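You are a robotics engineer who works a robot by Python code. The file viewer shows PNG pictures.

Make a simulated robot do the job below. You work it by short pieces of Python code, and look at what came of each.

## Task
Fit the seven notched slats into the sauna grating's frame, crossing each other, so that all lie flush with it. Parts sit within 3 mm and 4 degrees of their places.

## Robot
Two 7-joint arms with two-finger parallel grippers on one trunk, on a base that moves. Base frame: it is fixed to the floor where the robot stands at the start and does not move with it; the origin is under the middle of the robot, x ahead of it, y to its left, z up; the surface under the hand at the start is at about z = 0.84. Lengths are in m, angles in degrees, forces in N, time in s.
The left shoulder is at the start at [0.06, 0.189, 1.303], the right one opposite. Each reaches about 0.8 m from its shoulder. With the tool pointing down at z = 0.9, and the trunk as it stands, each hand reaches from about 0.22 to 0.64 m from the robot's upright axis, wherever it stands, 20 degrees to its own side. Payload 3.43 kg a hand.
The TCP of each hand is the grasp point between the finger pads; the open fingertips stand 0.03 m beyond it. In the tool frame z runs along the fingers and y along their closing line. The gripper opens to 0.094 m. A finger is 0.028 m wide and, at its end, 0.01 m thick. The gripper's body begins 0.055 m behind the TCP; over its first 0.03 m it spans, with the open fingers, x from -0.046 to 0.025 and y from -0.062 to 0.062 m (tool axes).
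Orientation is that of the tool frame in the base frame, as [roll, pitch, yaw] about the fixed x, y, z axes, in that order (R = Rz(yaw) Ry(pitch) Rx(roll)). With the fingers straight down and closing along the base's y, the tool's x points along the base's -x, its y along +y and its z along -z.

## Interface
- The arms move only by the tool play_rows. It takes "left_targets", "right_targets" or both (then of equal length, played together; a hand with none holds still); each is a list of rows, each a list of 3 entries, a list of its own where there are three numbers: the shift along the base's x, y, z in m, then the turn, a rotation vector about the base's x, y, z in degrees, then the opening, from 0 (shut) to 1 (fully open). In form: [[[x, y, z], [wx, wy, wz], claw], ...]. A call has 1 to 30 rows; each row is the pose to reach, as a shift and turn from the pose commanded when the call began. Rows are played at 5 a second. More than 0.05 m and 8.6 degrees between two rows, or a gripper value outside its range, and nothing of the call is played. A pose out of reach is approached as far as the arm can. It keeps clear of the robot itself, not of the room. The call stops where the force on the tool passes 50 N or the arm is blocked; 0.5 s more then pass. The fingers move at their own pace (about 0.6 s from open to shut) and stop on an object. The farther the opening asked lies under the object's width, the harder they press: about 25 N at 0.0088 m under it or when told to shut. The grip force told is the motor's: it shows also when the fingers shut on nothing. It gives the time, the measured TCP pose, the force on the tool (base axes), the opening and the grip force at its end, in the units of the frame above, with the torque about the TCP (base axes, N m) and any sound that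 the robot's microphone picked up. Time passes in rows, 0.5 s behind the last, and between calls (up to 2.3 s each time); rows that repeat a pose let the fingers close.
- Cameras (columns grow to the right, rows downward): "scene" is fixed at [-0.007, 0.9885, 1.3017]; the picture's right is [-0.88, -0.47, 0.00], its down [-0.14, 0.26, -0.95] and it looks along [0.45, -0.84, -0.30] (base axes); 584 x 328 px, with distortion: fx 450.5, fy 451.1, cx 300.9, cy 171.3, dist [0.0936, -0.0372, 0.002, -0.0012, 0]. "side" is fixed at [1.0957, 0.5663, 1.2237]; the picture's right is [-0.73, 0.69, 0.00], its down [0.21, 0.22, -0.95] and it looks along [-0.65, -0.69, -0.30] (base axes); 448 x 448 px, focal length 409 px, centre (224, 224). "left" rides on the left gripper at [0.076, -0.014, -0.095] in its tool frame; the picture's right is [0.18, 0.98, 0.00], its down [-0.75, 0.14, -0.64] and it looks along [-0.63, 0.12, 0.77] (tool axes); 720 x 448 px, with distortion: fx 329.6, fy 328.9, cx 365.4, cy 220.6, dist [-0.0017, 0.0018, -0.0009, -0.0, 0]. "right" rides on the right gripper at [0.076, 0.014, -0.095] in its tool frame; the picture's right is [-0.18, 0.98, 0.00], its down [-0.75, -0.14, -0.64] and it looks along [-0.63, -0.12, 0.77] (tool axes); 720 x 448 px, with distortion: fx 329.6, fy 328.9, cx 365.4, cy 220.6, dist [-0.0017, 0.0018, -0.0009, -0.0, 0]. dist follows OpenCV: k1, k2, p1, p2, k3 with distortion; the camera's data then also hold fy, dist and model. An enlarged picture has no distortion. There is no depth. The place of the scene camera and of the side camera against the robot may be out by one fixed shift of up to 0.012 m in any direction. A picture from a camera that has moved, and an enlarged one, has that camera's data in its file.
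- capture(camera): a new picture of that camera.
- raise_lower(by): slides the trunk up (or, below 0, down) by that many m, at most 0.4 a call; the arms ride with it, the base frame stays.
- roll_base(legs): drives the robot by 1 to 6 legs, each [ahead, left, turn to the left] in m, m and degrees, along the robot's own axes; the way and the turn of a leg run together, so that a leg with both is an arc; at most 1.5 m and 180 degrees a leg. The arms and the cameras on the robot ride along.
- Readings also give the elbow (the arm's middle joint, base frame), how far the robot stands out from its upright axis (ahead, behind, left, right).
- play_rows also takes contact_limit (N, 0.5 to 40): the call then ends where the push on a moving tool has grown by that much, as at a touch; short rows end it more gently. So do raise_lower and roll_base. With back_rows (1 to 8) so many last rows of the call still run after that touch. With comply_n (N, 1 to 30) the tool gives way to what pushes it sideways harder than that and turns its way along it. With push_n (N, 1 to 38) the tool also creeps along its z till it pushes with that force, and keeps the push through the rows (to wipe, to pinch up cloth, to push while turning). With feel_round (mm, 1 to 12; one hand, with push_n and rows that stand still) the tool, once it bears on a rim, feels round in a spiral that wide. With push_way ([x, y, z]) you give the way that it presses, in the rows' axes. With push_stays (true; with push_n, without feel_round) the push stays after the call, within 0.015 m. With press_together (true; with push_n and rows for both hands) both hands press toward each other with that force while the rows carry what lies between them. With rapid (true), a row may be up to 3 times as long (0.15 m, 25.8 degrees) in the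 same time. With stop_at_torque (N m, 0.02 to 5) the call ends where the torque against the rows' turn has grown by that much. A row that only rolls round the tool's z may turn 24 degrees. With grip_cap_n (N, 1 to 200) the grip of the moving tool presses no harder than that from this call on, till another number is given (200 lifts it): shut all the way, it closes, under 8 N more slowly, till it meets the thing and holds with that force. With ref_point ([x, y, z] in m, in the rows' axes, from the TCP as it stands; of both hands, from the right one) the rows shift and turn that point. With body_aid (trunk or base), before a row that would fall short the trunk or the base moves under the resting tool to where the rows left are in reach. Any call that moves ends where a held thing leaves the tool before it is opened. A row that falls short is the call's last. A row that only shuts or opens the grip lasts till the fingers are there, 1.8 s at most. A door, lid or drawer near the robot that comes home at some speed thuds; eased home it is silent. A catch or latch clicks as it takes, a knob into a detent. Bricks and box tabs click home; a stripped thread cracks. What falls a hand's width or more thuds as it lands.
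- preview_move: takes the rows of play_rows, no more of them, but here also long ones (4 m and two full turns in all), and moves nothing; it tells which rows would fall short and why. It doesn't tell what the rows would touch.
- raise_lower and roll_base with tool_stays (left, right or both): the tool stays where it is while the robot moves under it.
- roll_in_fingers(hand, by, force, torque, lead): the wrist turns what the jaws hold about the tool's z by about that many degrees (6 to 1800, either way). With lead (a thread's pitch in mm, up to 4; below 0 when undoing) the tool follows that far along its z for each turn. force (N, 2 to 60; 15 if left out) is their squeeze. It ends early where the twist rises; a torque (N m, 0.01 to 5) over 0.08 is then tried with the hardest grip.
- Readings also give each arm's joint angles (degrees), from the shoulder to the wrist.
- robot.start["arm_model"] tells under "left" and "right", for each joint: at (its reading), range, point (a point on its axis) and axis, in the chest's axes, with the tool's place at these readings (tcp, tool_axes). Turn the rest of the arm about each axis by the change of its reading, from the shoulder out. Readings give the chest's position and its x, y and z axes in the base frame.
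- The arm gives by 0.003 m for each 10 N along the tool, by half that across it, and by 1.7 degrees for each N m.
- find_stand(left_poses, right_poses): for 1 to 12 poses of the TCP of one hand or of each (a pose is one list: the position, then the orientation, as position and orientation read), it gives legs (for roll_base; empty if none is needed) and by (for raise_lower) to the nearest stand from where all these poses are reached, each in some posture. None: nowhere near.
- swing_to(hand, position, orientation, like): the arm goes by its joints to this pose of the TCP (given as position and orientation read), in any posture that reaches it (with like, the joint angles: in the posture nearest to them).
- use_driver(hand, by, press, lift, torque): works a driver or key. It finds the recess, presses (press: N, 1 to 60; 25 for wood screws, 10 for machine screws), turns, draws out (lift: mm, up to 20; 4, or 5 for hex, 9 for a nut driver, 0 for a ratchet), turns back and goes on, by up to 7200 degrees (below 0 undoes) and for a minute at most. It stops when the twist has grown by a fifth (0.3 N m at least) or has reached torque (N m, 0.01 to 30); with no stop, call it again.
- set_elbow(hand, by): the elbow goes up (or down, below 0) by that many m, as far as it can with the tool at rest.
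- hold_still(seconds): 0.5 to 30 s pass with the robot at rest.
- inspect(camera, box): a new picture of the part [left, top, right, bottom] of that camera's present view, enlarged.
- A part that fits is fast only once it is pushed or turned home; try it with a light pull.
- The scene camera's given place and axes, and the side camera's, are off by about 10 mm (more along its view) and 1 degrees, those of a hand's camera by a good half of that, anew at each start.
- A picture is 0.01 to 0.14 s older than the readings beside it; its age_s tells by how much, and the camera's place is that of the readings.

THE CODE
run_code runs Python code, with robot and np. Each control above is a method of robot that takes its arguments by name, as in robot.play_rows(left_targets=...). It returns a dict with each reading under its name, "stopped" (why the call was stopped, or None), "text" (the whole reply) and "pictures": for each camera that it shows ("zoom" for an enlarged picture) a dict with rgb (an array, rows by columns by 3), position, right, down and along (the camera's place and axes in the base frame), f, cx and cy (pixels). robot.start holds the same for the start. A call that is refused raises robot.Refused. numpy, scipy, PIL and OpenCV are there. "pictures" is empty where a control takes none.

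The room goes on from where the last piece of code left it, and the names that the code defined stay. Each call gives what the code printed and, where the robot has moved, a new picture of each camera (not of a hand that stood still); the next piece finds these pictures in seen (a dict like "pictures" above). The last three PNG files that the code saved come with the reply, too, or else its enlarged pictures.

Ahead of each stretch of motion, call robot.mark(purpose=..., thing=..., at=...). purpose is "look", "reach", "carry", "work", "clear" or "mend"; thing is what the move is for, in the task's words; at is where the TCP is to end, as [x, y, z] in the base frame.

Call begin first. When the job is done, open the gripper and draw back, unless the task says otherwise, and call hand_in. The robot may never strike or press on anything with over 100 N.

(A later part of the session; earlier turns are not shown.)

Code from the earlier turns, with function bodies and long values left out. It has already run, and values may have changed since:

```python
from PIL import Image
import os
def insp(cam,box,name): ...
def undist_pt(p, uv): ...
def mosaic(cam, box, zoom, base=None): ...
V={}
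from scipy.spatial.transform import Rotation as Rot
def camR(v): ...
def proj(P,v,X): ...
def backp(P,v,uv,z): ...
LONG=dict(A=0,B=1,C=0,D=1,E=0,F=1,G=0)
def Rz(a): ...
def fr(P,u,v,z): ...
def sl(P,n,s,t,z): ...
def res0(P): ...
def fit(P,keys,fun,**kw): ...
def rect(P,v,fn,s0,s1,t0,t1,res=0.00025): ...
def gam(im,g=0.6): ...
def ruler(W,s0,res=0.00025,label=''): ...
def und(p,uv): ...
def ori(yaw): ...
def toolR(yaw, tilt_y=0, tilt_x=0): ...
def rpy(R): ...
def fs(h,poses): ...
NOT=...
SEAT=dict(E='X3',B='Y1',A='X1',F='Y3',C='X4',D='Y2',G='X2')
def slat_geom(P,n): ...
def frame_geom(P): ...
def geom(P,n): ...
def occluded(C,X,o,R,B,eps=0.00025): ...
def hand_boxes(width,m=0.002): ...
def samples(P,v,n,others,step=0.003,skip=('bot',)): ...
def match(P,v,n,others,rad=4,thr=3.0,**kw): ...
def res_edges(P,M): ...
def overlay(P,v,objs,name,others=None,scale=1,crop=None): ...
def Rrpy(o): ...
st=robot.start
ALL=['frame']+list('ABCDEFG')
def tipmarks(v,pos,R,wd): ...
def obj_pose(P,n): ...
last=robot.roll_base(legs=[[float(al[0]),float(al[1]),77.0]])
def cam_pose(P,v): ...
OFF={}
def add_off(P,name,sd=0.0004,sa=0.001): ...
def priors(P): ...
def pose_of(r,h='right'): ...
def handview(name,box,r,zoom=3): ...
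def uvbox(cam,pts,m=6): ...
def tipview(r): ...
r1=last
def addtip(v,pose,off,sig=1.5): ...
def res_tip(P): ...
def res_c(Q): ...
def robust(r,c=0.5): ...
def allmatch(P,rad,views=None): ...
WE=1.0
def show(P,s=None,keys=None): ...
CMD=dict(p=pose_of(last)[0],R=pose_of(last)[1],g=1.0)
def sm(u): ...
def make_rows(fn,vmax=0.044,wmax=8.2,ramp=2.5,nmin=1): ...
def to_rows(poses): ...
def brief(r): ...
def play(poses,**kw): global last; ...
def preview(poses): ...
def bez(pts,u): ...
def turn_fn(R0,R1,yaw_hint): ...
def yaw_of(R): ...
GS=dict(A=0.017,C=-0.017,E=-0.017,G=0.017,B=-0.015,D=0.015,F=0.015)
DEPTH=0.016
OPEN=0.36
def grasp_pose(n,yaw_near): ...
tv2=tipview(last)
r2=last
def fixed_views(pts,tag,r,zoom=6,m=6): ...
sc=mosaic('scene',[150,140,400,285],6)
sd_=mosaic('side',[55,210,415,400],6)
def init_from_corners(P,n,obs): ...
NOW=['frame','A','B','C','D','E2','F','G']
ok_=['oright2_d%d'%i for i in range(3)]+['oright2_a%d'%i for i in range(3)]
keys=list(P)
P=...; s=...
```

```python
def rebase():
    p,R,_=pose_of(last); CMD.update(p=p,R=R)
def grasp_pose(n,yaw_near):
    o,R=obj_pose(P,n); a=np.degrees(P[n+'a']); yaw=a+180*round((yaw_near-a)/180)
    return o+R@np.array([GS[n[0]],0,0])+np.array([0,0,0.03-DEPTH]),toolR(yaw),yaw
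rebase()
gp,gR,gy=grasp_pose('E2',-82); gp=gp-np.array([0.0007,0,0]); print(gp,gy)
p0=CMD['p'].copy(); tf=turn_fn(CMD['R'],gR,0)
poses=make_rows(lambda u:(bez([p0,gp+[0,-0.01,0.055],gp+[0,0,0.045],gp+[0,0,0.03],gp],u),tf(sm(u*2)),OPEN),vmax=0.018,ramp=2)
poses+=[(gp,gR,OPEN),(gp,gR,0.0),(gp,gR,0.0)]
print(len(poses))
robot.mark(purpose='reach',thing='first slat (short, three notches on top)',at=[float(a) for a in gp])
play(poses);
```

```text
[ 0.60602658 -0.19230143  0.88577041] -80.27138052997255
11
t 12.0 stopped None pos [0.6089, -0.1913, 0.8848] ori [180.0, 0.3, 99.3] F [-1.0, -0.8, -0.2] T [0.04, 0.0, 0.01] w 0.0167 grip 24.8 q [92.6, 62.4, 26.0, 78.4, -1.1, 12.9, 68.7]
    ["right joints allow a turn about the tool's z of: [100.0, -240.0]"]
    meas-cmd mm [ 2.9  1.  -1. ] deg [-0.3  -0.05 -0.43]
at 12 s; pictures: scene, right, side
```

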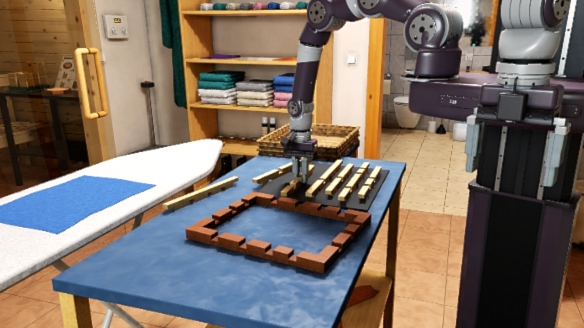

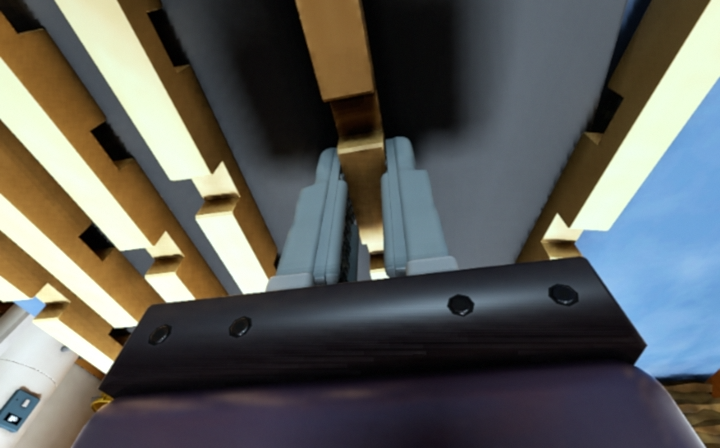

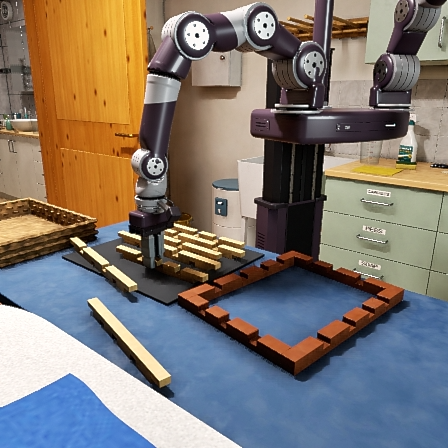

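```python
# tool pose implied by the hand camera's given pose
p_,R_,_=pose_of(st); v0=robot.start['pictures']['right']
Rtc=R_.T@camR(v0); ptc=R_.T@(v0['position']-p_); print(ptc,Rtc.round(4))
def tool_from_cam(v):
    R=camR(v)@Rtc.T; return np.array(v['position'])-R@ptc,R
for nm,r in(('right1',r1),('right2',r2)):
    p,R=tool_from_cam(V[nm]); print(nm,((p-pose_of(r)[0])*1000).round(1),Rot.from_matrix(R@pose_of(r)[1].T).as_rotvec(degrees=True).round(2))
p,R=tool_from_cam(seen['right']); print('seen',((p-pose_of(last)[0])*1000).round(1),Rot.from_matrix(R@pose_of(last)[1].T).as_rotvec(degrees=True).round(2))
p,R=tool_from_cam(last['pictures']['right']) if 'right' in last['pictures'] else (p,R); print('call',((p-pose_of(last)[0])*1000).round(1),list(last['pictures']))
v=handview('right3',[0,0,720,290],last,zoom=2.5); r3=last
p,R=tool_from_cam(v); print('insp',((p-pose_of(last)[0])*1000).round(1),Rot.from_matrix(R@pose_of(last)[1].T).as_rotvec(degrees=True).round(2))
def slat_pts(P,n):
    o,R=obj_pose(P,n); L=P['Ll'] if LONG[n[0]] else P['Ls']
    return np.array([o+R@np.array([a*L/2,b*.01,c]) for a in(-1,1) for b in(-1,1) for c in(0,-.024)])
def new_obj(P,n,o,R):
    e=Rot.from_matrix(R).as_euler('xyz')
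    P.update({n+'x':o[0],n+'y':o[1],n+'z':o[2],n+'r':e[0],n+'p':e[1],n+'a':e[2]})
def fit_obj(P,n,views,others,rads=(8,5,3,2.5),free='xyzrpa',extra=[],pri=None,skip=()):
    keys=[n+k for k in free]+list(extra); P0=dict(P)
    for rad in rads:
        M=[m for v in views for m in [match(P,v,n,others,rad=rad,skip=skip)] if m and len(m['idx'])]
        f=lambda Q:np.concatenate([robust(res_edges(Q,M),max(0.5,rad/5)),[(Q[k]-P0[k])/(0.03 if k[-1] in 'rpa' else 0.005) for k in keys]])
        P,s=fit(P,keys,f,max_nfev=10)
    r=res_edges(P,M); print(n,[len(m['idx']) for m in M],'mad %.2f'%(1.48*np.median(np.abs(r))),'out %.2f'%np.mean(np.abs(r)>1)); show(P,s,keys)
    return P
def fit_cam(P,name,objs,rads=(9,5,3),others=None):
    v=V[name]
    if 'off' not in v: add_off(P,name,0.0007,0.0012)
    ks=['o%s_d%d'%(name,i) for i in range(3)]+['o%s_a%d'%(name,i) for i in range(3)]
    for rad in rads:
        M=[m for n in objs for m in [match(P,v,n,others or objs,rad=rad)] if m and len(m['idx'])]
        P,s=fit(P,ks,lambda Q:np.concatenate([robust(res_edges(Q,M),max(.5,rad/4)),[Q[k]/0.005 for k in ks]]),max_nfev=10)
    r=res_edges(P,M); print(name,len(r),'mad %.2f'%(1.48*np.median(np.abs(r)))); show(P,s,ks); return P
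P=fit_cam(P,'right3',['A','B','C','D','F'],others=NOW)
new_obj(P,'E3',*obj_pose(P,'E2')); P['E3x']+=0.003
fv=fixed_views(slat_pts(P,'E3'),'3',last)
REST=['frame','A','B','C','D','F','G']
P=fit_obj(P,'E3',fv,REST); P=fit_obj(P,'E3',fv+[v],REST,rads=(4,2.5))
def inhand(P,n,p,R):
    o,Ro=obj_pose(P,n); a=R.T@(o-p); B=R.T@Ro
    return a,B
a,B=inhand(P,'E3',*tool_from_cam(v)); print((a*1000).round(2),B.round(4))
overlay(P,v,REST+['E3'],'ov1')
```

```text
[ 0.07616517  0.0137     -0.09456721] [[-0.1835 -0.7529 -0.6321]
 [ 0.983  -0.142  -0.1162]
 [-0.0023 -0.6426  0.7662]]
right1 [-1.4 -0.5 -0.2] [-0.14 -0.1  -0.08]
right2 [0.2 0.2 0.1] [ 0.13  0.3  -0.01]
seen [ 0.1 -0.8 -0.6] [ 0.05  0.12 -0.06]
call [ 0.1 -0.8 -0.6] []
insp [ 0.1 -0.8 -0.6] [ 0.05  0.12 -0.06]
right3 164 mad 0.92
oright3_d0 -2.5±0.1 | oright3_d1 0.6±0.1 | oright3_d2 0.5±0.1 | oright3_a0 0.7±0.9 | oright3_a1 -9.9±0.5 | oright3_a2 -0.9±0.4
E3 [246, 284] mad 0.27 out 0.03
E3x 604.2±0.0 | E3y -175.6±0.1 | E3z 871.8±0.0 | E3r 2.7±3.5 | E3p 0.1±0.3 | E3a 1734.1±0.4
E3 [247, 287, 72] mad 0.37 out 0.09
E3x 604.2±0.0 | E3y -175.6±0.1 | E3z 871.8±0.0 | E3r -3.6±2.0 | E3p 0.2±0.3 | E3a 1734.1±0.4
[17.12 -2.   12.27] [[ 1.     -0.0021 -0.0039]
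 [-0.0021 -1.     -0.0056]
 [-0.0039  0.0056 -1.    ]]
at 12 s; pictures: ov1.png
```

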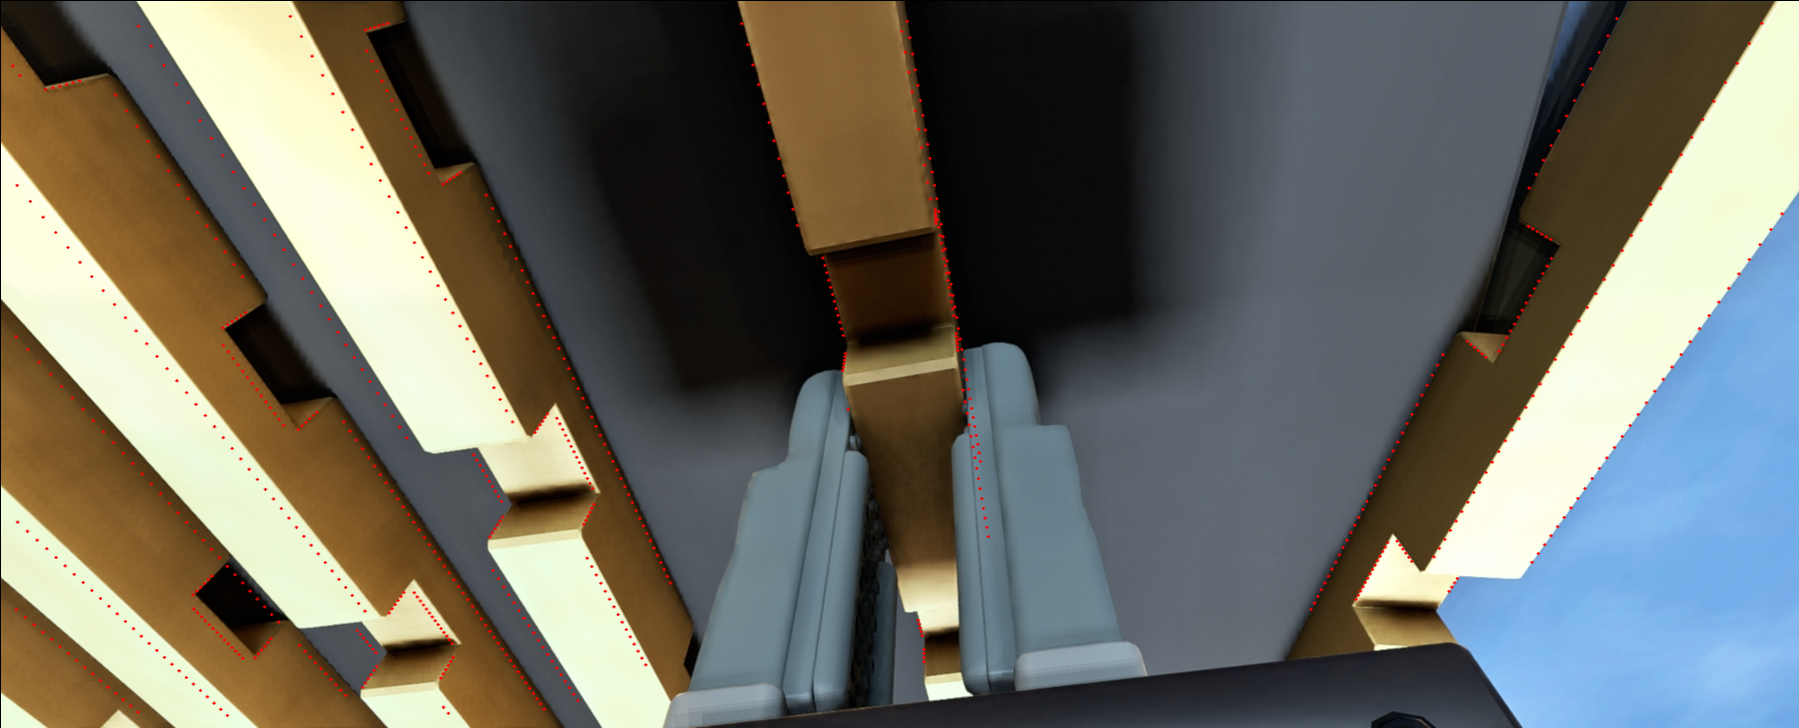

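```python
def fit_cam(P,name,objs,rads=(25,16,9,5,3),others=None,init=None):
    v=V[name]
    if 'off' not in v: add_off(P,name,0.0007,0.0012)
    ks=['o%s_d%d'%(name,i) for i in range(3)]+['o%s_a%d'%(name,i) for i in range(3)]
    P=dict(P); P.update(zip(ks,init if init is not None else np.zeros(6)))
    for rad in rads:
        M=[m for n in objs for m in [match(P,v,n,others or objs,rad=rad)] if m and len(m['idx'])]
        P,s=fit(P,ks,lambda Q:np.concatenate([robust(res_edges(Q,M),max(.5,rad/4)),[Q[k]/0.005 for k in ks]]),max_nfev=10)
    r=res_edges(P,M); print(name,len(r),'mad %.2f'%(1.48*np.median(np.abs(r)))); show(P,s,ks); return P
P=fit_cam(P,'right3',['A','B','C','D','F'],others=NOW,init=[-0.003,0,0,0,0,0])
def true_tool(P,v):
    k=v['off']; p,R=tool_from_cam(v); C=np.array(v['position'])
    Q=Rot.from_rotvec([P[k+'_a%d'%i] for i in range(3)]).as_matrix(); d=np.array([P[k+'_d%d'%i] for i in range(3)])
    return C+d+Q@(p-C),Q@R
P=fit_obj(P,'E3',fv+[v],REST,rads=(8,4,2.5))
tp,tR=true_tool(P,v); print('true',tp.round(4),'true-cmd',((tp-CMD['p'])*1000).round(1),Rot.from_matrix(tR@CMD['R'].T).as_rotvec(degrees=True).round(2))
a,B=inhand(P,'E3',tp,tR); print((a*1000).round(2),B.round(4))
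tp2,tR2=true_tool(P,V['right2']); print('true2',tp2.round(4),pose_of(r2)[0],Rot.from_matrix(tR2@pose_of(r2)[1].T).as_rotvec(degrees=True).round(2))
def seat_pose(P,n,dz=0):
    o,R=obj_pose(P,'frame'); k=SEAT[n]; sg=NOT[n][0]
    if k[0]=='X': return o+R@np.array([P[k],0,dz]),R@Rz(sg*np.pi/2)
    return o+R@np.array([0,P[k],dz]),R@Rz(0 if sg>0 else np.pi)
def tool_for(o,R,a,B):
    Rt=R@B.T; return o-Rt@a,Rt
HOV=0.030
ht,hR=tool_for(*seat_pose(P,'E',HOV),a,B); print(ht,rpy(hR),yaw_of(hR))
def carry_fn(p0,R0,p1,R1,yawturn,zc=0.955,g=0.0,lift=0.03,drop=0.02):
    tf=turn_fn(R0,R1,yawturn)
    def fn(u):
        w=np.clip((u-0.1)/0.82,0,1); k=w-np.sin(2*np.pi*w)/(2*np.pi)*0.6 if False else sm(w)
        xy=p0[:2]+(p1[:2]-p0[:2])*k
        z=p0[2]+(zc-p0[2])*np.sin(np.pi/2*np.clip(u/0.3,0,1))+(p1[2]-zc)*(1-np.cos(np.pi/2*np.clip((u-0.68)/0.32,0,1)))
        return np.array([xy[0],xy[1],z]),tf(k),g,0.018+0.026*sm(min(u,1-u)/0.25)
    return fn
poses=make_rows(carry_fn(CMD['p'],CMD['R'],ht,hR,170),ramp=2)
for q in poses: print(q[0].round(3),round(yaw_of(q[1]),1))
preview(poses)
```

```text
right3 330 mad 0.30
oright3_d0 -1.6±0.1 | oright3_d1 0.7±0.1 | oright3_d2 1.5±0.0 | oright3_a0 0.8±0.5 | oright3_a1 -0.6±0.3 | oright3_a2 -0.3±0.3
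E3 [246, 284, 71] mad 0.28 out 0.05
E3x 604.2±0.0 | E3y -175.6±0.1 | E3z 871.8±0.0 | E3r 4.1±1.9 | E3p 0.1±0.3 | E3a 1734.2±0.4
true [ 0.6075 -0.1913  0.8856] true-cmd [ 1.4  1.  -0.2] [-0.2   0.04 -0.51]
[16.05 -0.7  13.73] [[ 1.     -0.0025 -0.0032]
 [-0.0025 -1.      0.0028]
 [-0.0032 -0.0028 -1.    ]]
true2 [ 0.5921 -0.253   0.9363] [ 0.5911 -0.2532  0.9361] [ 0.1   0.22 -0.06]
[0.5112129  0.13972008 0.91061437] [179.84000923518653, 0.18353748949411336, -90.56539123380513] 89.43460876619488
[ 0.606 -0.192  0.89 ] -80.3
[ 0.606 -0.192  0.905] -80.3
[ 0.606 -0.191  0.93 ] -79.6
[ 0.601 -0.176  0.948] -71.7
[ 0.597 -0.16   0.953] -63.7
[ 0.592 -0.144  0.955] -55.6
[ 0.588 -0.128  0.955] -47.5
[ 0.583 -0.112  0.955] -39.5
[ 0.579 -0.097  0.955] -31.4
[ 0.574 -0.081  0.955] -23.3
[ 0.57  -0.065  0.955] -15.2
[ 0.565 -0.049  0.955] -7.2
[ 0.561 -0.034  0.955] 0.9
[ 0.556 -0.018  0.955] 9.0
[ 0.552 -0.002  0.955] 17.0
[0.547 0.014 0.955] 25.1
[0.543 0.03  0.955] 33.2
[0.538 0.045 0.955] 41.2
[0.534 0.061 0.955] 49.3
[0.529 0.077 0.955] 57.4
[0.525 0.093 0.954] 65.5
[0.52  0.109 0.951] 73.5
[0.516 0.124 0.946] 81.6
[0.511 0.139 0.931] 89.2
[0.511 0.14  0.915] 89.4
[0.511 0.14  0.911] 89.4
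26 rows: every row is in reach
at 12 s; pictures: scene, side
```

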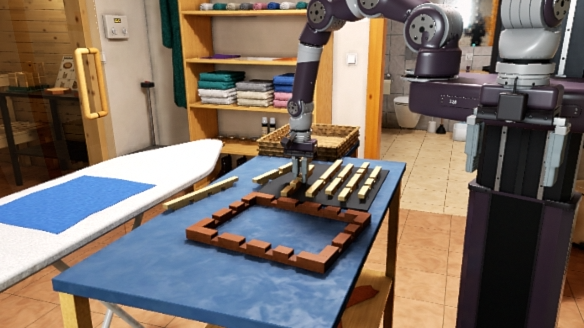

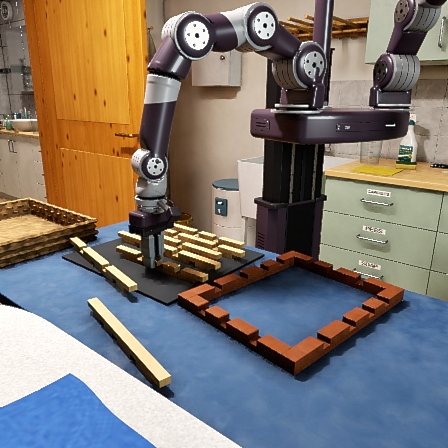

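```python
CMD.update(p=tp,R=tR)
poses=make_rows(carry_fn(CMD['p'],CMD['R'],ht,hR,170),ramp=2)
robot.mark(purpose='carry',thing='first slat (short, three notches on top)',at=[float(x) for x in ht-[0,0,HOV]])
play(poses)
def measure(n,tag,others,a,B,hand=True):
    """pose of the held slat n against its seat, from the fixed cameras"""
    global P
    nm=n+tag
    new_obj(P,nm,CMD['p']+CMD['R']@a,CMD['R']@B)
    fv=fixed_views(slat_pts(P,nm),tag,last,m=8)
    for v in fv: v['hands']=[(CMD['p'],CMD['R'],last['right_width'])]
    P=fit_obj(P,nm,fv,others,rads=(12,8,5,3,2.5))
    o,R=obj_pose(P,nm); so,sR=seat_pose(P,n)
    d=(o-so)*1000; rv=Rot.from_matrix(R@sR.T).as_rotvec(degrees=True)
    print('slat - seat mm',d.round(2),'deg',rv.round(2))
    L=P['Ll'] if LONG[n] else P['Ls']
    for e in(-1,1): print('   end',(so+sR@[e*L/2,0,0]).round(2)[:2],((o+R@[e*L/2,0,0]-so-sR@[e*L/2,0,0])*1000).round(2))
    return nm,fv
nm,fv=measure('E','h',REST,a,B)
overlay(P,fv[0],['frame',nm],'ov1',others=REST+[nm]); overlay(P,fv[1],['frame',nm],'ov2',others=REST+[nm])
```

```text
t 18.1 stopped None pos [0.5106, 0.1403, 0.9107] ori [179.6, 0.3, -90.4] F [0.3, 0.1, -0.5] T [0.05, 0.02, 0.02] w 0.0167 grip 25.0 q [40.1, 53.9, 30.8, 84.3, 2.9, 11.0, -53.1]
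    ["right joints allow a turn about the tool's z of: [220.0, -120.0]"]
    meas-cmd mm [-0.6  0.6  0.1] deg [0.12 0.24 0.17]
Eh [285, 300] mad 0.35 out 0.04
Ehx 510.5±0.0 | Ehy 122.4±0.0 | Ehz 898.1±0.0 | Ehr -6.9±2.8 | Ehp 0.2±0.2 | Eha -1577.6±0.3
slat - seat mm [-1.25 -1.33 31.23] deg [0.01 0.39 0.03]
   end [0.51 0.26] [-1.33 -1.33 31.26]
   end [ 0.51 -0.02] [-1.18 -1.33 31.2 ]
at 18 s; pictures: scene, right, side, ov1.png, ov2.png
```

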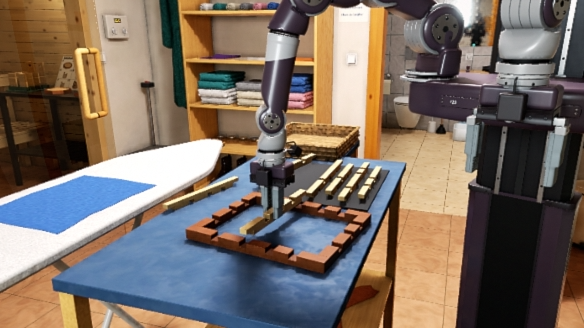

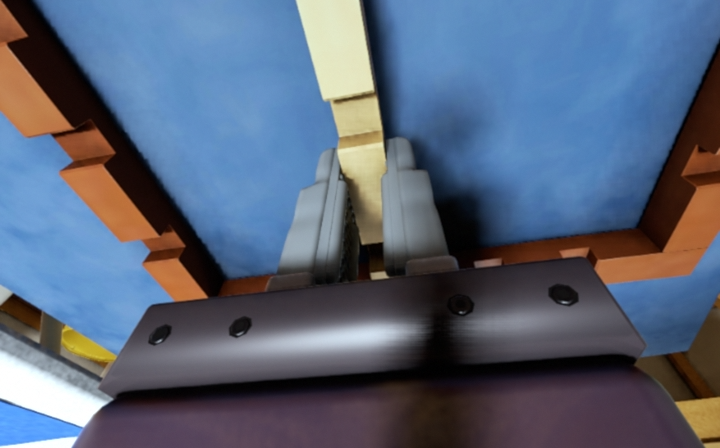

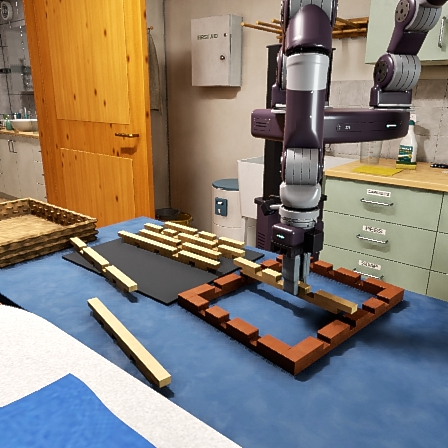

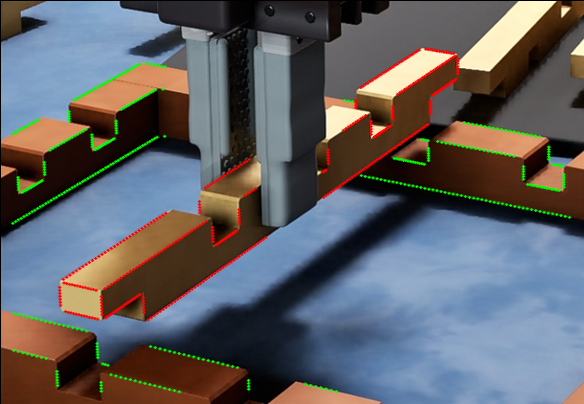

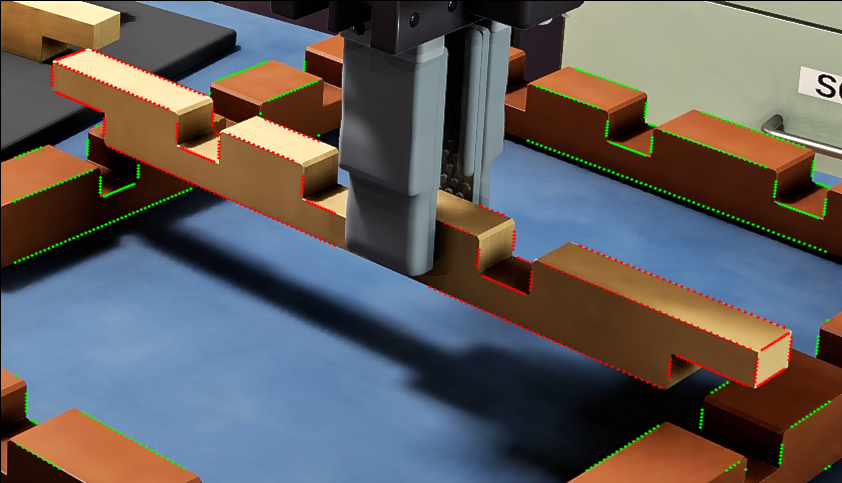

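```python
def sync(nm,a,B):
    p,R=tool_for(*obj_pose(P,nm),a,B); CMD.update(p=p,R=R)
def lower_rows(n,dz,a,B,zs=None,g=0.0,N=4,early=2.0):
    p1,R1=tool_for(*seat_pose(P,n,dz),a,B); p0=CMD['p'].copy(); tf=turn_fn(CMD['R'],R1,0); out=[]
    for k in range(1,N+1):
        u=k/N; e=min(1,u*early); p=p0+(p1-p0)*np.array([e,e,sm(u)*0.5+u*0.5]); out.append((p,tf(e),g))
    return out
sync(nm,a,B)
play(lower_rows('E',0.014,a,B))
nm,fv=measure('E','h',REST,a,B)
```

```text
t 19.4 stopped None pos [0.5118, 0.1399, 0.8944] ori [180.0, 0.2, -90.4] F [-0.7, -0.1, -0.6] T [0.04, -0.02, 0.02] w 0.0167 grip 24.9 q [39.8, 57.0, 30.8, 82.1, -0.1, 9.9, -49.9]
    ["right joints allow a turn about the tool's z of: [220.0, -120.0]"]
    meas-cmd mm [ 0.6  0.2 -0.2] deg [ 0.02 -0.16  0.16]
Eh [265, 295] mad 0.30 out 0.03
Ehx 511.3±0.0 | Ehy 122.8±0.0 | Ehz 881.9±0.0 | Ehr 2.7±2.8 | Ehp -5.2±0.2 | Eha -1577.6±0.3
slat - seat mm [-0.42 -0.9  15.06] deg [-0.3  -0.15  0.03]
   end [0.51 0.26] [-0.5  -0.9  14.33]
   end [ 0.51 -0.02] [-0.34 -0.9  15.79]
at 19 s; pictures: scene, right, side, 245_zoom.png, 246_zoom.png, 247_zoom.png
```

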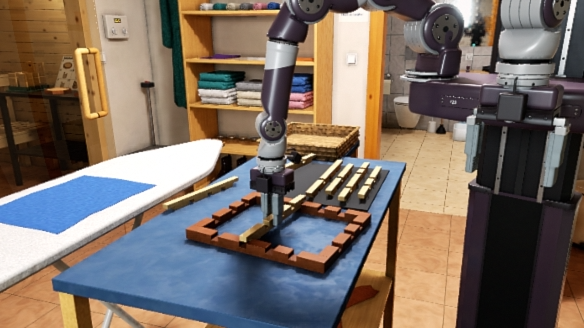

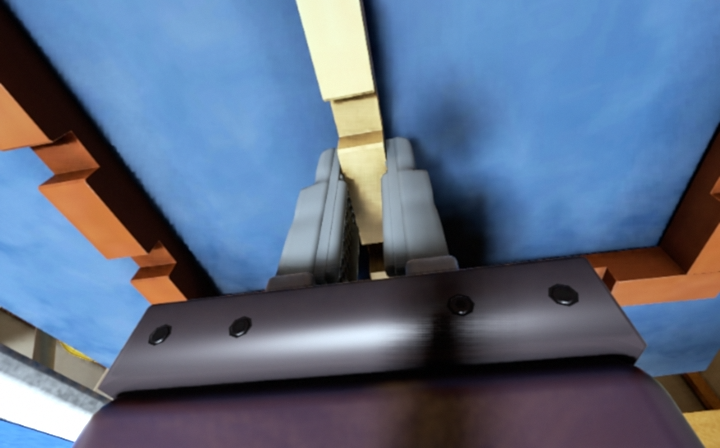

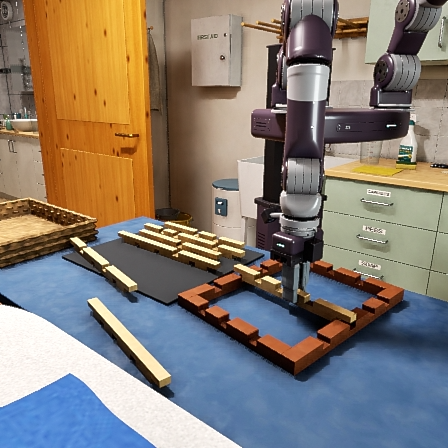

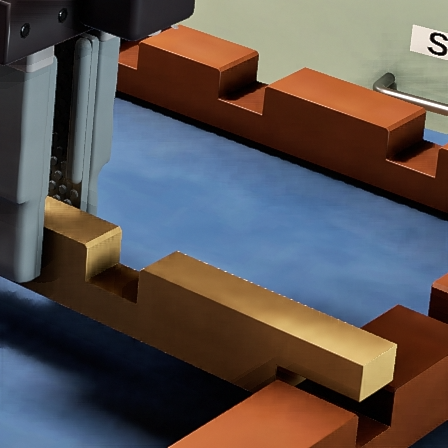

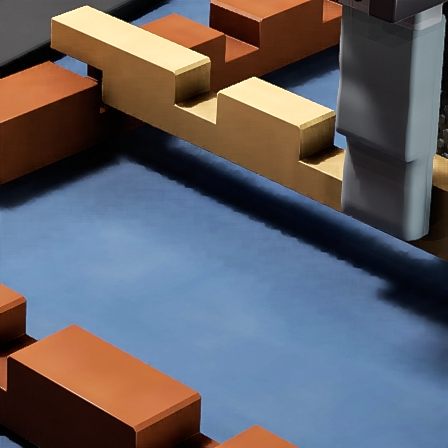

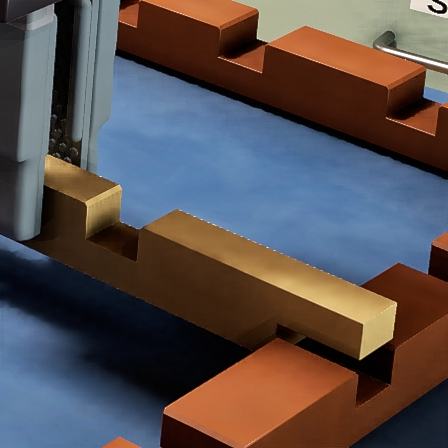

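```python
def insert_rows(n,a,B,z0,zend=-0.002,step=0.003,g=0.0,bias=(0,0,0)):
    out=[]; z=z0-0.0015
    while True:
        p,R=tool_for(*seat_pose(P,n,max(z,zend)),a,B); out.append((p+np.array(bias),R,g))
        if z<=zend: break
        z-=step if z>0.004 else 0.002
    return out
sync(nm,a,B)
robot.mark(purpose='work',thing='first slat: press it into its seats',at=[float(x) for x in tool_for(*seat_pose(P,'E'),a,B)[0]])
r=play(insert_rows('E',a,B,0.015,zend=-0.003),contact_limit=8)
nm,fv=measure('E','h',REST,a,B)
overlay(P,fv[0],['frame',nm],'ov1',others=REST+[nm]); Image.fromarray(fv[1]['rgb']).save('ov2.png')
```

```text
t 21.4 stopped None pos [0.5117, 0.1404, 0.8792] ori [179.9, 0.4, -90.2] F [-1.9, 1.4, 6.2] T [0.23, 0.02, 0.11] w 0.0167 grip 24.9 q [39.9, 60.1, 30.5, 79.5, 2.0, 9.6, -52.1]
    ["right joints allow a turn about the tool's z of: [220.0, -120.0]"]
    meas-cmd mm [0.5 0.7 1.6] deg [ 0.22 -0.06  0.37]
Eh [165, 203] mad 0.26 out 0.02
Ehx 511.9±0.0 | Ehy 124.0±0.1 | Ehz 866.8±0.0 | Ehr -1.3±3.4 | Ehp -0.1±0.3 | Eha -1577.5±0.5
slat - seat mm [ 0.15  0.24 -0.08] deg [-0.01  0.07  0.04]
   end [0.51 0.26] [ 0.06  0.24 -0.1 ]
   end [ 0.51 -0.02] [ 0.24  0.24 -0.06]
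at 21 s; pictures: scene, right, side, ov1.png, ov2.png
```

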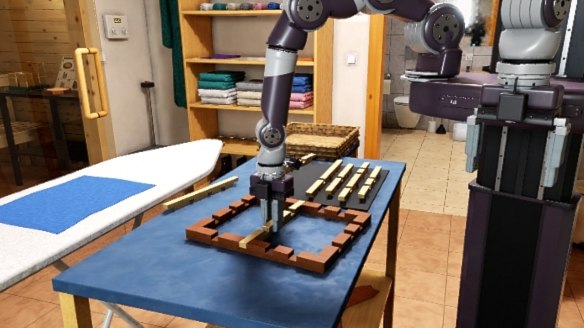

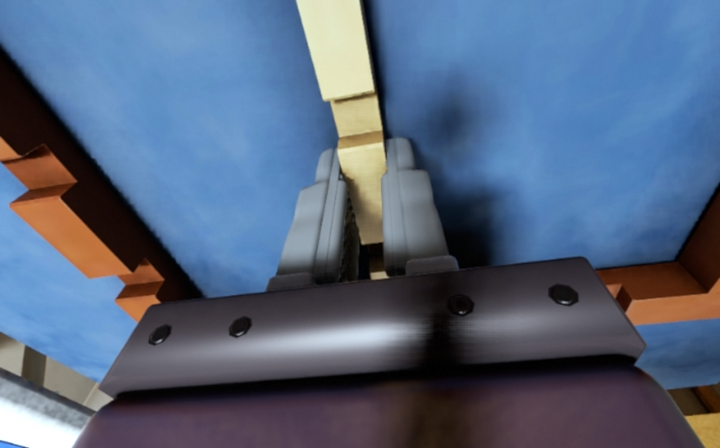

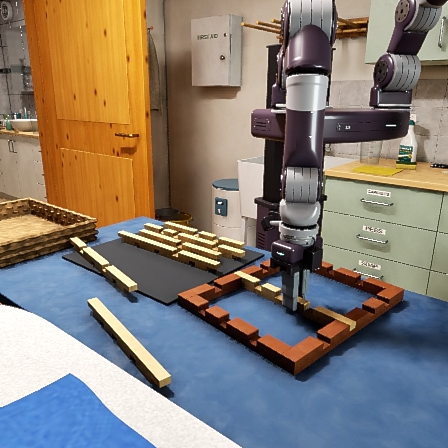

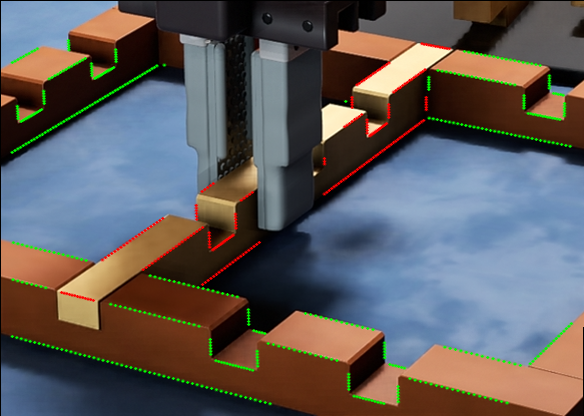

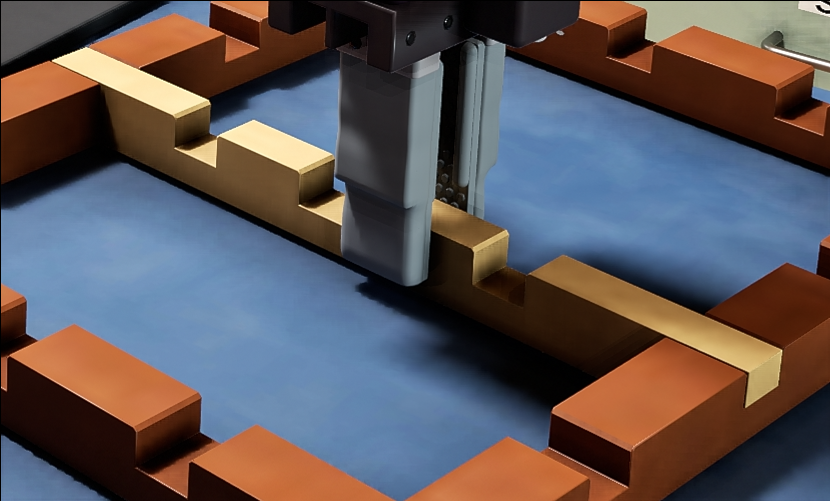

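```python
NAME=dict(E='first slat (short, three notches on top)',B='second slat (long, one notch underneath)',A='third slat (short, one notch underneath)',F='fourth slat (long, two notches underneath)',C='fifth slat (short, two notches underneath)',D='sixth slat (long, three notches underneath)',G='seventh slat (short, all notches underneath)')
def release(n,nm,a,B,pressed=0.003):
    # CMD is the pressed pose; the tool itself stands at the seat
    p=CMD['p']+[0,0,pressed]; R=CMD['R']
    robot.mark(purpose='clear',thing=NAME[n],at=[float(x) for x in p+[0,0,0.035]])
    play([(p-[0,0,0.0005],R,OPEN),(p,R,OPEN),(p+[0,0,0.005],R,OPEN),(p+[0,0,0.02],R,OPEN),(p+[0,0,0.035],R,OPEN)])
def reach_rows(gp,gR,yawturn,hover=0.036,zc=0.955):
    p0=CMD['p'].copy(); hov=gp+[0,0,hover]; tf=turn_fn(CMD['R'],gR,yawturn)
    c1=np.array([*(p0[:2]*0.85+hov[:2]*0.15),zc+0.01]); c2=np.array([*(p0[:2]*0.05+hov[:2]*0.95),zc+0.015])
    return make_rows(lambda u:(bez([p0,c1,c2,hov],u),tf(np.clip(u/0.95,0,1)),OPEN),ramp=2.5)
def check(objs,others,tag='c',rads=(10,5,3,2.5),save=True):
    """re-fit resting slats from the fixed cameras"""
    global P
    pts=np.vstack([slat_pts(P,n) for n in objs]); fv=fixed_views(pts,tag,last,m=8)
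    for n in objs:
        o0,R0=obj_pose(P,n); Q=fit_obj(P,n,fv,others,rads=rads,free='xya'); o1,R1=obj_pose(Q,n)
        print('   ',n,'moved mm',((o1-o0)*1000).round(2),'deg %.2f'%np.degrees(Q[n+'a']-P[n+'a']))
        P=Q
    if save:
        ims=[]
        for v in fv: overlay(P,v,objs,'tmp',others=others); ims.append(Image.open('tmp.png').copy())
        os.remove('tmp.png'); W=Image.new('RGB',(sum(i.width for i in ims),max(i.height for i in ims))); W.paste(ims[0],(0,0)); W.paste(ims[1],(ims[0].width,0)); W.save('chk.png')
    return fv
new_obj(P,'Es',*obj_pose(P,nm))
release('E',nm,a,B)
NOW=['frame','A','B','C','D','Es','F','G']
gp,gR,gy=grasp_pose('B',98); print(gp,gy)
poses=reach_rows(gp,gR,gy-yaw_of(CMD['R'])); preview(poses)
robot.mark(purpose='reach',thing=NAME['B'],at=[float(x) for x in gp])
play(poses)
check(['B'],NOW)
v=handview('right4',[0,0,720,290],last,zoom=2); P=fit_cam(P,'right4',['A','B','C','D'],others=NOW)
tp,tR=true_tool(P,v); print('true',tp.round(4),'true-cmd',((tp-CMD['p'])*1000).round(1),Rot.from_matrix(tR@CMD['R'].T).as_rotvec(degrees=True).round(2))
```

```text
t 22.9 stopped None pos [0.5121, 0.1387, 0.9146] ori [179.8, 0.3, -90.3] F [-0.3, 1.1, -0.3] T [0.02, -0.02, -0.01] w 0.0342 grip 0.0 q [40.1, 53.2, 30.9, 84.7, 1.8, 10.9, -52.2]
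    ["right joints allow a turn about the tool's z of: [220.0, -120.0]"]
    meas-cmd mm [ 0.9 -1.  -1. ] deg [0.12 0.04 0.27]
[ 0.45187685 -0.26827124  0.88577041] 97.88283382165342
13 rows: every row is in reach
t 25.9 stopped None pos [0.451, -0.268, 0.921] ori [-180.0, 0.5, -82.2] F [0.1, -0.7, 0.1] T [0.0, -0.02, 0.04] w 0.0342 grip 0.1 q [115.8, 26.0, 70.4, 78.0, 4.1, 6.0, -138.3]
    ["right joints allow a turn about the tool's z of: [360.0, -200.0]"]
    meas-cmd mm [-0.9  0.3 -0.8] deg [ 0.5   0.07 -0.08]
B [352, 327] mad 0.24 out 0.02
Bx 449.9±0.0 | By -253.3±0.1 | Ba 1708.2±0.3
    B moved mm [0.05 0.07 0.  ] deg -0.01
right4 353 mad 0.25
oright4_d0 -0.9±0.2 | oright4_d1 2.1±0.2 | oright4_d2 0.9±0.1 | oright4_a0 0.8±1.3 | oright4_a1 1.1±1.0 | oright4_a2 1.0±0.5
true [ 0.4497 -0.2666  0.9223] true-cmd [-2.2  1.7  0.5] [ 0.61  0.02 -0.01]
at 26 s; pictures: scene, right, side, chk.png
```

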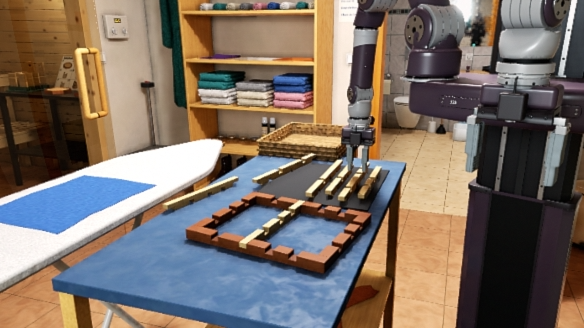

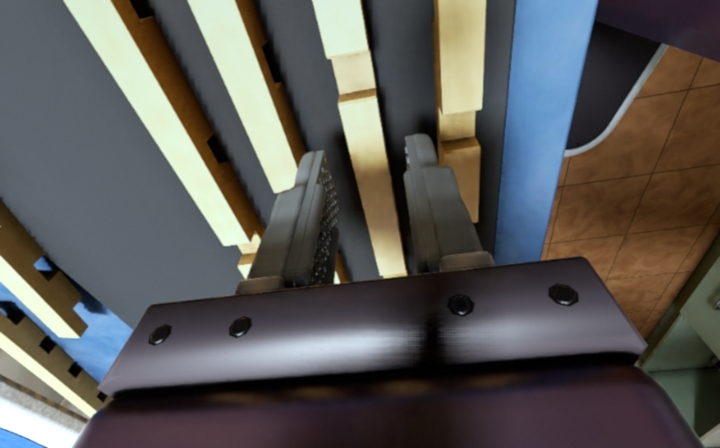

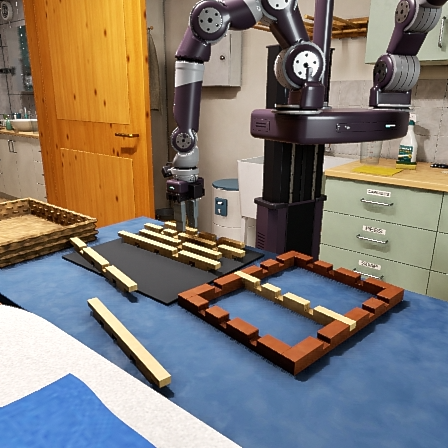

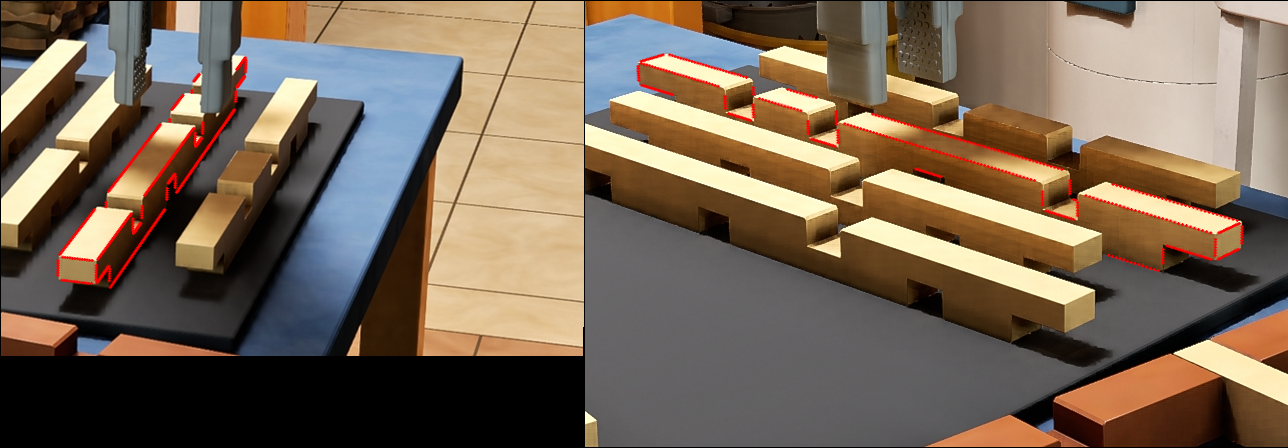

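```python
def grasp(n,gp,gR):
    p0=CMD['p'].copy(); tf=turn_fn(CMD['R'],gR,0); poses=[]
    for e,z in [(0.6,0.15),(1,0.45),(1,0.78),(1,0.95),(1,1)]:
        poses.append((p0+(gp-p0)*np.array([e,e,z]),tf(e),OPEN))
    poses+=[(gp,gR,0.0),(gp,gR,0.0)]
    robot.mark(purpose='reach',thing=NAME[n],at=[float(x) for x in gp])
    return play(poses)
cnt=[10]
def held(n,refs,others):
    """true tool pose and the slat's pose in the hand, while it still rests"""
    global P
    cnt[0]+=1; name='right%d'%cnt[0]
    v=handview(name,[0,0,720,290],last,zoom=2); v['hands']=[(*tool_from_cam(v),last['right_width'])]
    nm=n+'g'; new_obj(P,nm,*obj_pose(P,n))
    fv=fixed_views(slat_pts(P,nm),'g',last,m=8)
    P=fit_obj(P,nm,fv,others,rads=(8,5,3,2.5))
    print('moved in grasp',((obj_pose(P,nm)[0]-obj_pose(P,n)[0])*1000).round(2),'deg %.2f'%np.degrees(P[nm+'a']-P[n+'a']))
    P=fit_cam(P,name,refs+[nm],others=others+[nm])
    tp,tR=true_tool(P,v); print('true',tp.round(4),'true-cmd',((tp-CMD['p'])*1000).round(1),Rot.from_matrix(tR@CMD['R'].T).as_rotvec(degrees=True).round(2))
    a,B=inhand(P,nm,tp,tR); print('in hand',(a*1000).round(2),B.round(4).tolist())
    return tp,tR,a,B,v,nm
CMD.update(p=tp,R=tR)
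gp,gR,gy=grasp_pose('B',98)
grasp('B',gp,gR)
REST=[k for k in NOW if k!='B']
tp,tR,a,B,v,nm=held('B',['A','C','D'],REST)
HOV=0.029
ht,hR=tool_for(*seat_pose(P,'B',HOV),a,B); print(ht,yaw_of(hR))
CMD.update(p=tp,R=tR)
poses=make_rows(carry_fn(CMD['p'],CMD['R'],ht,hR,-98),ramp=2); preview(poses)
for q in poses: print(q[0].round(3),round(yaw_of(q[1]),1))
overlay(P,v,REST+[nm],'ov1')
```

```text
t 28.6 stopped None pos [0.4562, -0.2693, 0.8842] ori [179.6, -0.5, -82.1] F [-0.1, 0.8, -0.3] T [-0.03, -0.03, -0.02] w 0.0171 grip 24.8 q [114.7, 34.0, 71.5, 70.1, -8.0, 4.3, -125.2]
    ["right joints allow a turn about the tool's z of: [300.0, -200.0]"]
    meas-cmd mm [ 4.3 -1.1 -1.6] deg [-0.55  0.33  0.02]
Bg [298, 267] mad 0.21 out 0.01
Bgx 452.4±0.0 | Bgy -252.7±0.1 | Bgz 871.9±0.0 | Bgr 12.0±3.1 | Bgp -0.2±0.3 | Bga 1708.0±0.3
moved in grasp [2.56 0.62 0.09] deg -0.01
right11 295 mad 0.34
oright11_d0 -1.0±0.1 | oright11_d1 0.6±0.1 | oright11_d2 1.8±0.1 | oright11_a0 0.6±0.9 | oright11_a1 0.4±0.7 | oright11_a2 -1.3±0.5
true [ 0.4538 -0.2681  0.8859] true-cmd [1.9 0.1 0.1] [-0.57  0.26  0.01]
in hand [-15.56  -0.82  13.88] [[-1.0, -0.0003, 0.0095], [-0.0003, 1.0, -0.0062], [-0.0095, -0.0062, -0.9999]]
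[0.47796702 0.05531688 0.90985355] -0.4082371718563662
18 rows: every row is in reach
[ 0.454 -0.268  0.89 ] 97.9
[ 0.454 -0.268  0.904] 97.9
[ 0.454 -0.267  0.928] 97.6
[ 0.455 -0.247  0.95 ] 91.3
[ 0.457 -0.221  0.955] 83.5
[ 0.459 -0.195  0.955] 75.8
[ 0.461 -0.17   0.955] 68.0
[ 0.463 -0.144  0.955] 60.2
[ 0.465 -0.119  0.955] 52.5
[ 0.467 -0.093  0.955] 44.7
[ 0.469 -0.067  0.955] 36.9
[ 0.471 -0.042  0.955] 29.1
[ 0.473 -0.016  0.955] 21.4
[0.475 0.009 0.954] 13.6
[0.476 0.035 0.948] 5.8
[0.478 0.055 0.929] -0.4
[0.478 0.055 0.914] -0.4
[0.478 0.055 0.91 ] -0.4
at 29 s; pictures: scene, right, side, ov1.png
```

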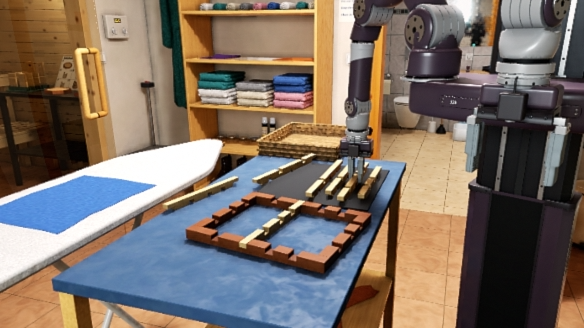

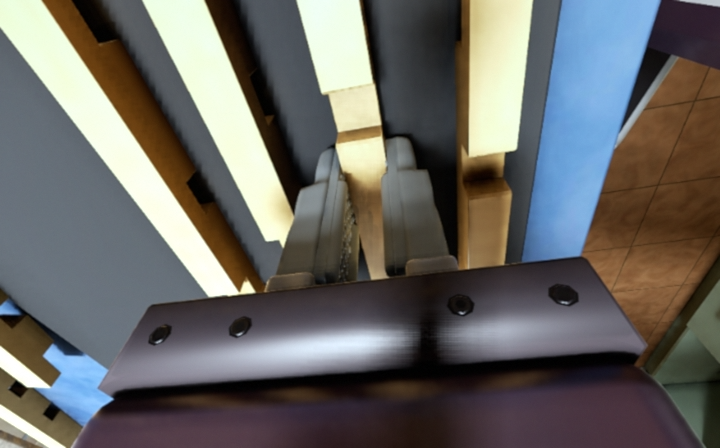

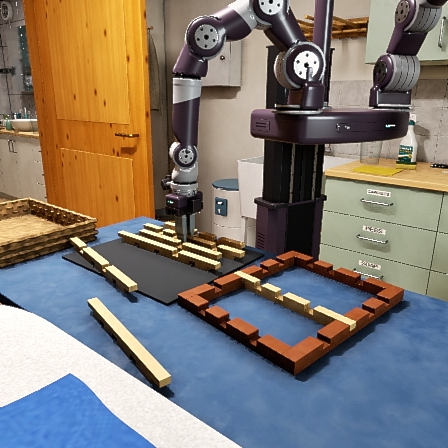

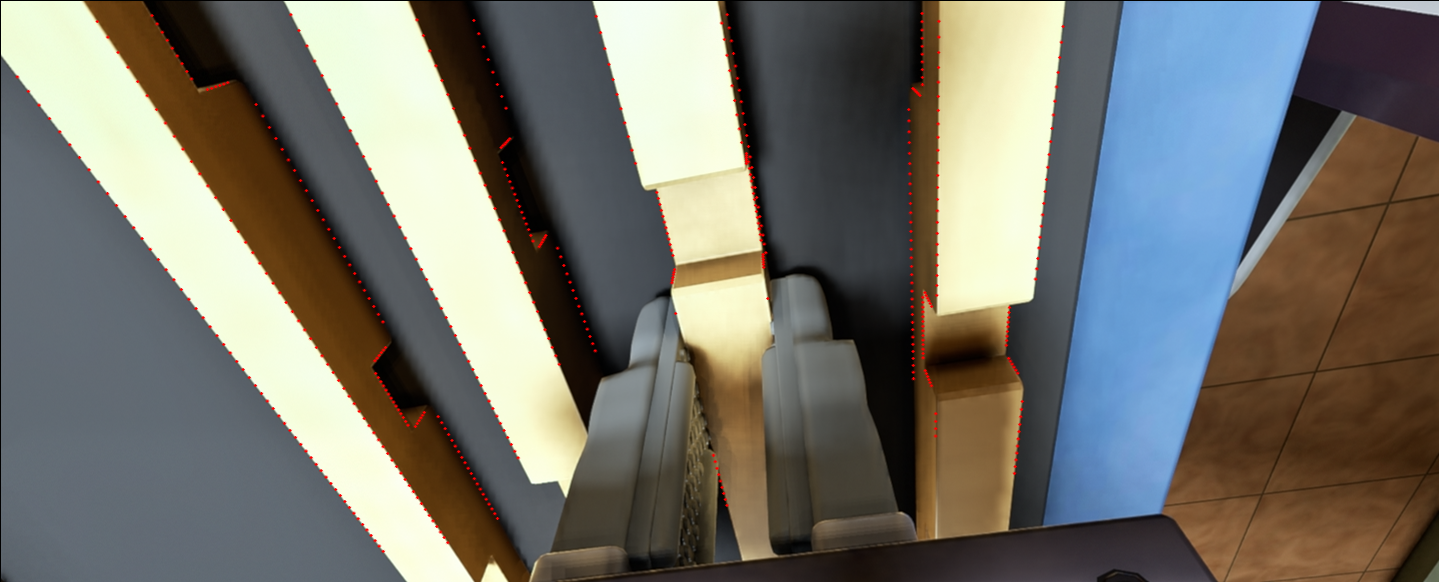

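```python
robot.mark(purpose='carry',thing=NAME['B'],at=[float(x) for x in ht-[0,0,HOV]])
play(poses)
nm,fv=measure('B','h',REST,a,B)
def both(fv,objs,others,name='chk'):
    ims=[]
    for v in fv:
        overlay(P,v,objs,'tmp',others=others); ims.append(Image.open('tmp.png').copy())
    os.remove('tmp.png'); W=Image.new('RGB',(sum(i.width for i in ims),max(i.height for i in ims))); x=0
    for i in ims: W.paste(i,(x,0)); x+=i.width
    if W.width>1900: W=W.resize((1900,int(W.height*1900/W.width)),Image.LANCZOS)
    W.save(name+'.png')
P=fit_obj(P,'Es',fv,REST+[nm],rads=(4,2.5)); print('E - seat',((obj_pose(P,'Es')[0]-seat_pose(P,'E')[0])*1000).round(2))
both(fv,['frame','Es',nm],REST+[nm])
```

```text
t 32.5 stopped None pos [0.4794, 0.0573, 0.9073] ori [-179.6, -0.6, -180.0] F [0.0, 0.1, -0.8] T [0.01, -0.03, 0.02] w 0.0171 grip 25.1 q [47.9, 25.7, 79.2, 63.1, -0.4, 12.6, 32.0]
    ["right joints allow a turn about the tool's z of: [140.0, -360.0]"]
    meas-cmd mm [ 1.4  2.  -2.6] deg [-0.04  0.05  0.41]
Bh [407, 368] mad 0.21 out 0.02
Bhx 494.5±0.0 | Bhy 56.8±0.1 | Bhz 895.6±0.0 | Bhr -9.5±2.4 | Bhp 3.4±0.3 | Bha -0.5±0.4
slat - seat mm [ 1.15  2.45 28.77] deg [-0.55  0.2   0.4 ]
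   end [0.32 0.06] [ 1.14  1.24 29.37]
   end [0.67 0.05] [ 1.15  3.66 28.17]
Es [154, 166] mad 0.24 out 0.00
Esx 511.9±0.0 | Esy 124.0±0.1 | Esz 866.8±0.0 | Esr -2.9±3.8 | Esp -0.2±0.5 | Esa -1577.3±0.7
E - seat [ 0.21  0.3  -0.  ]
at 33 s; pictures: scene, right, side, chk.png
```

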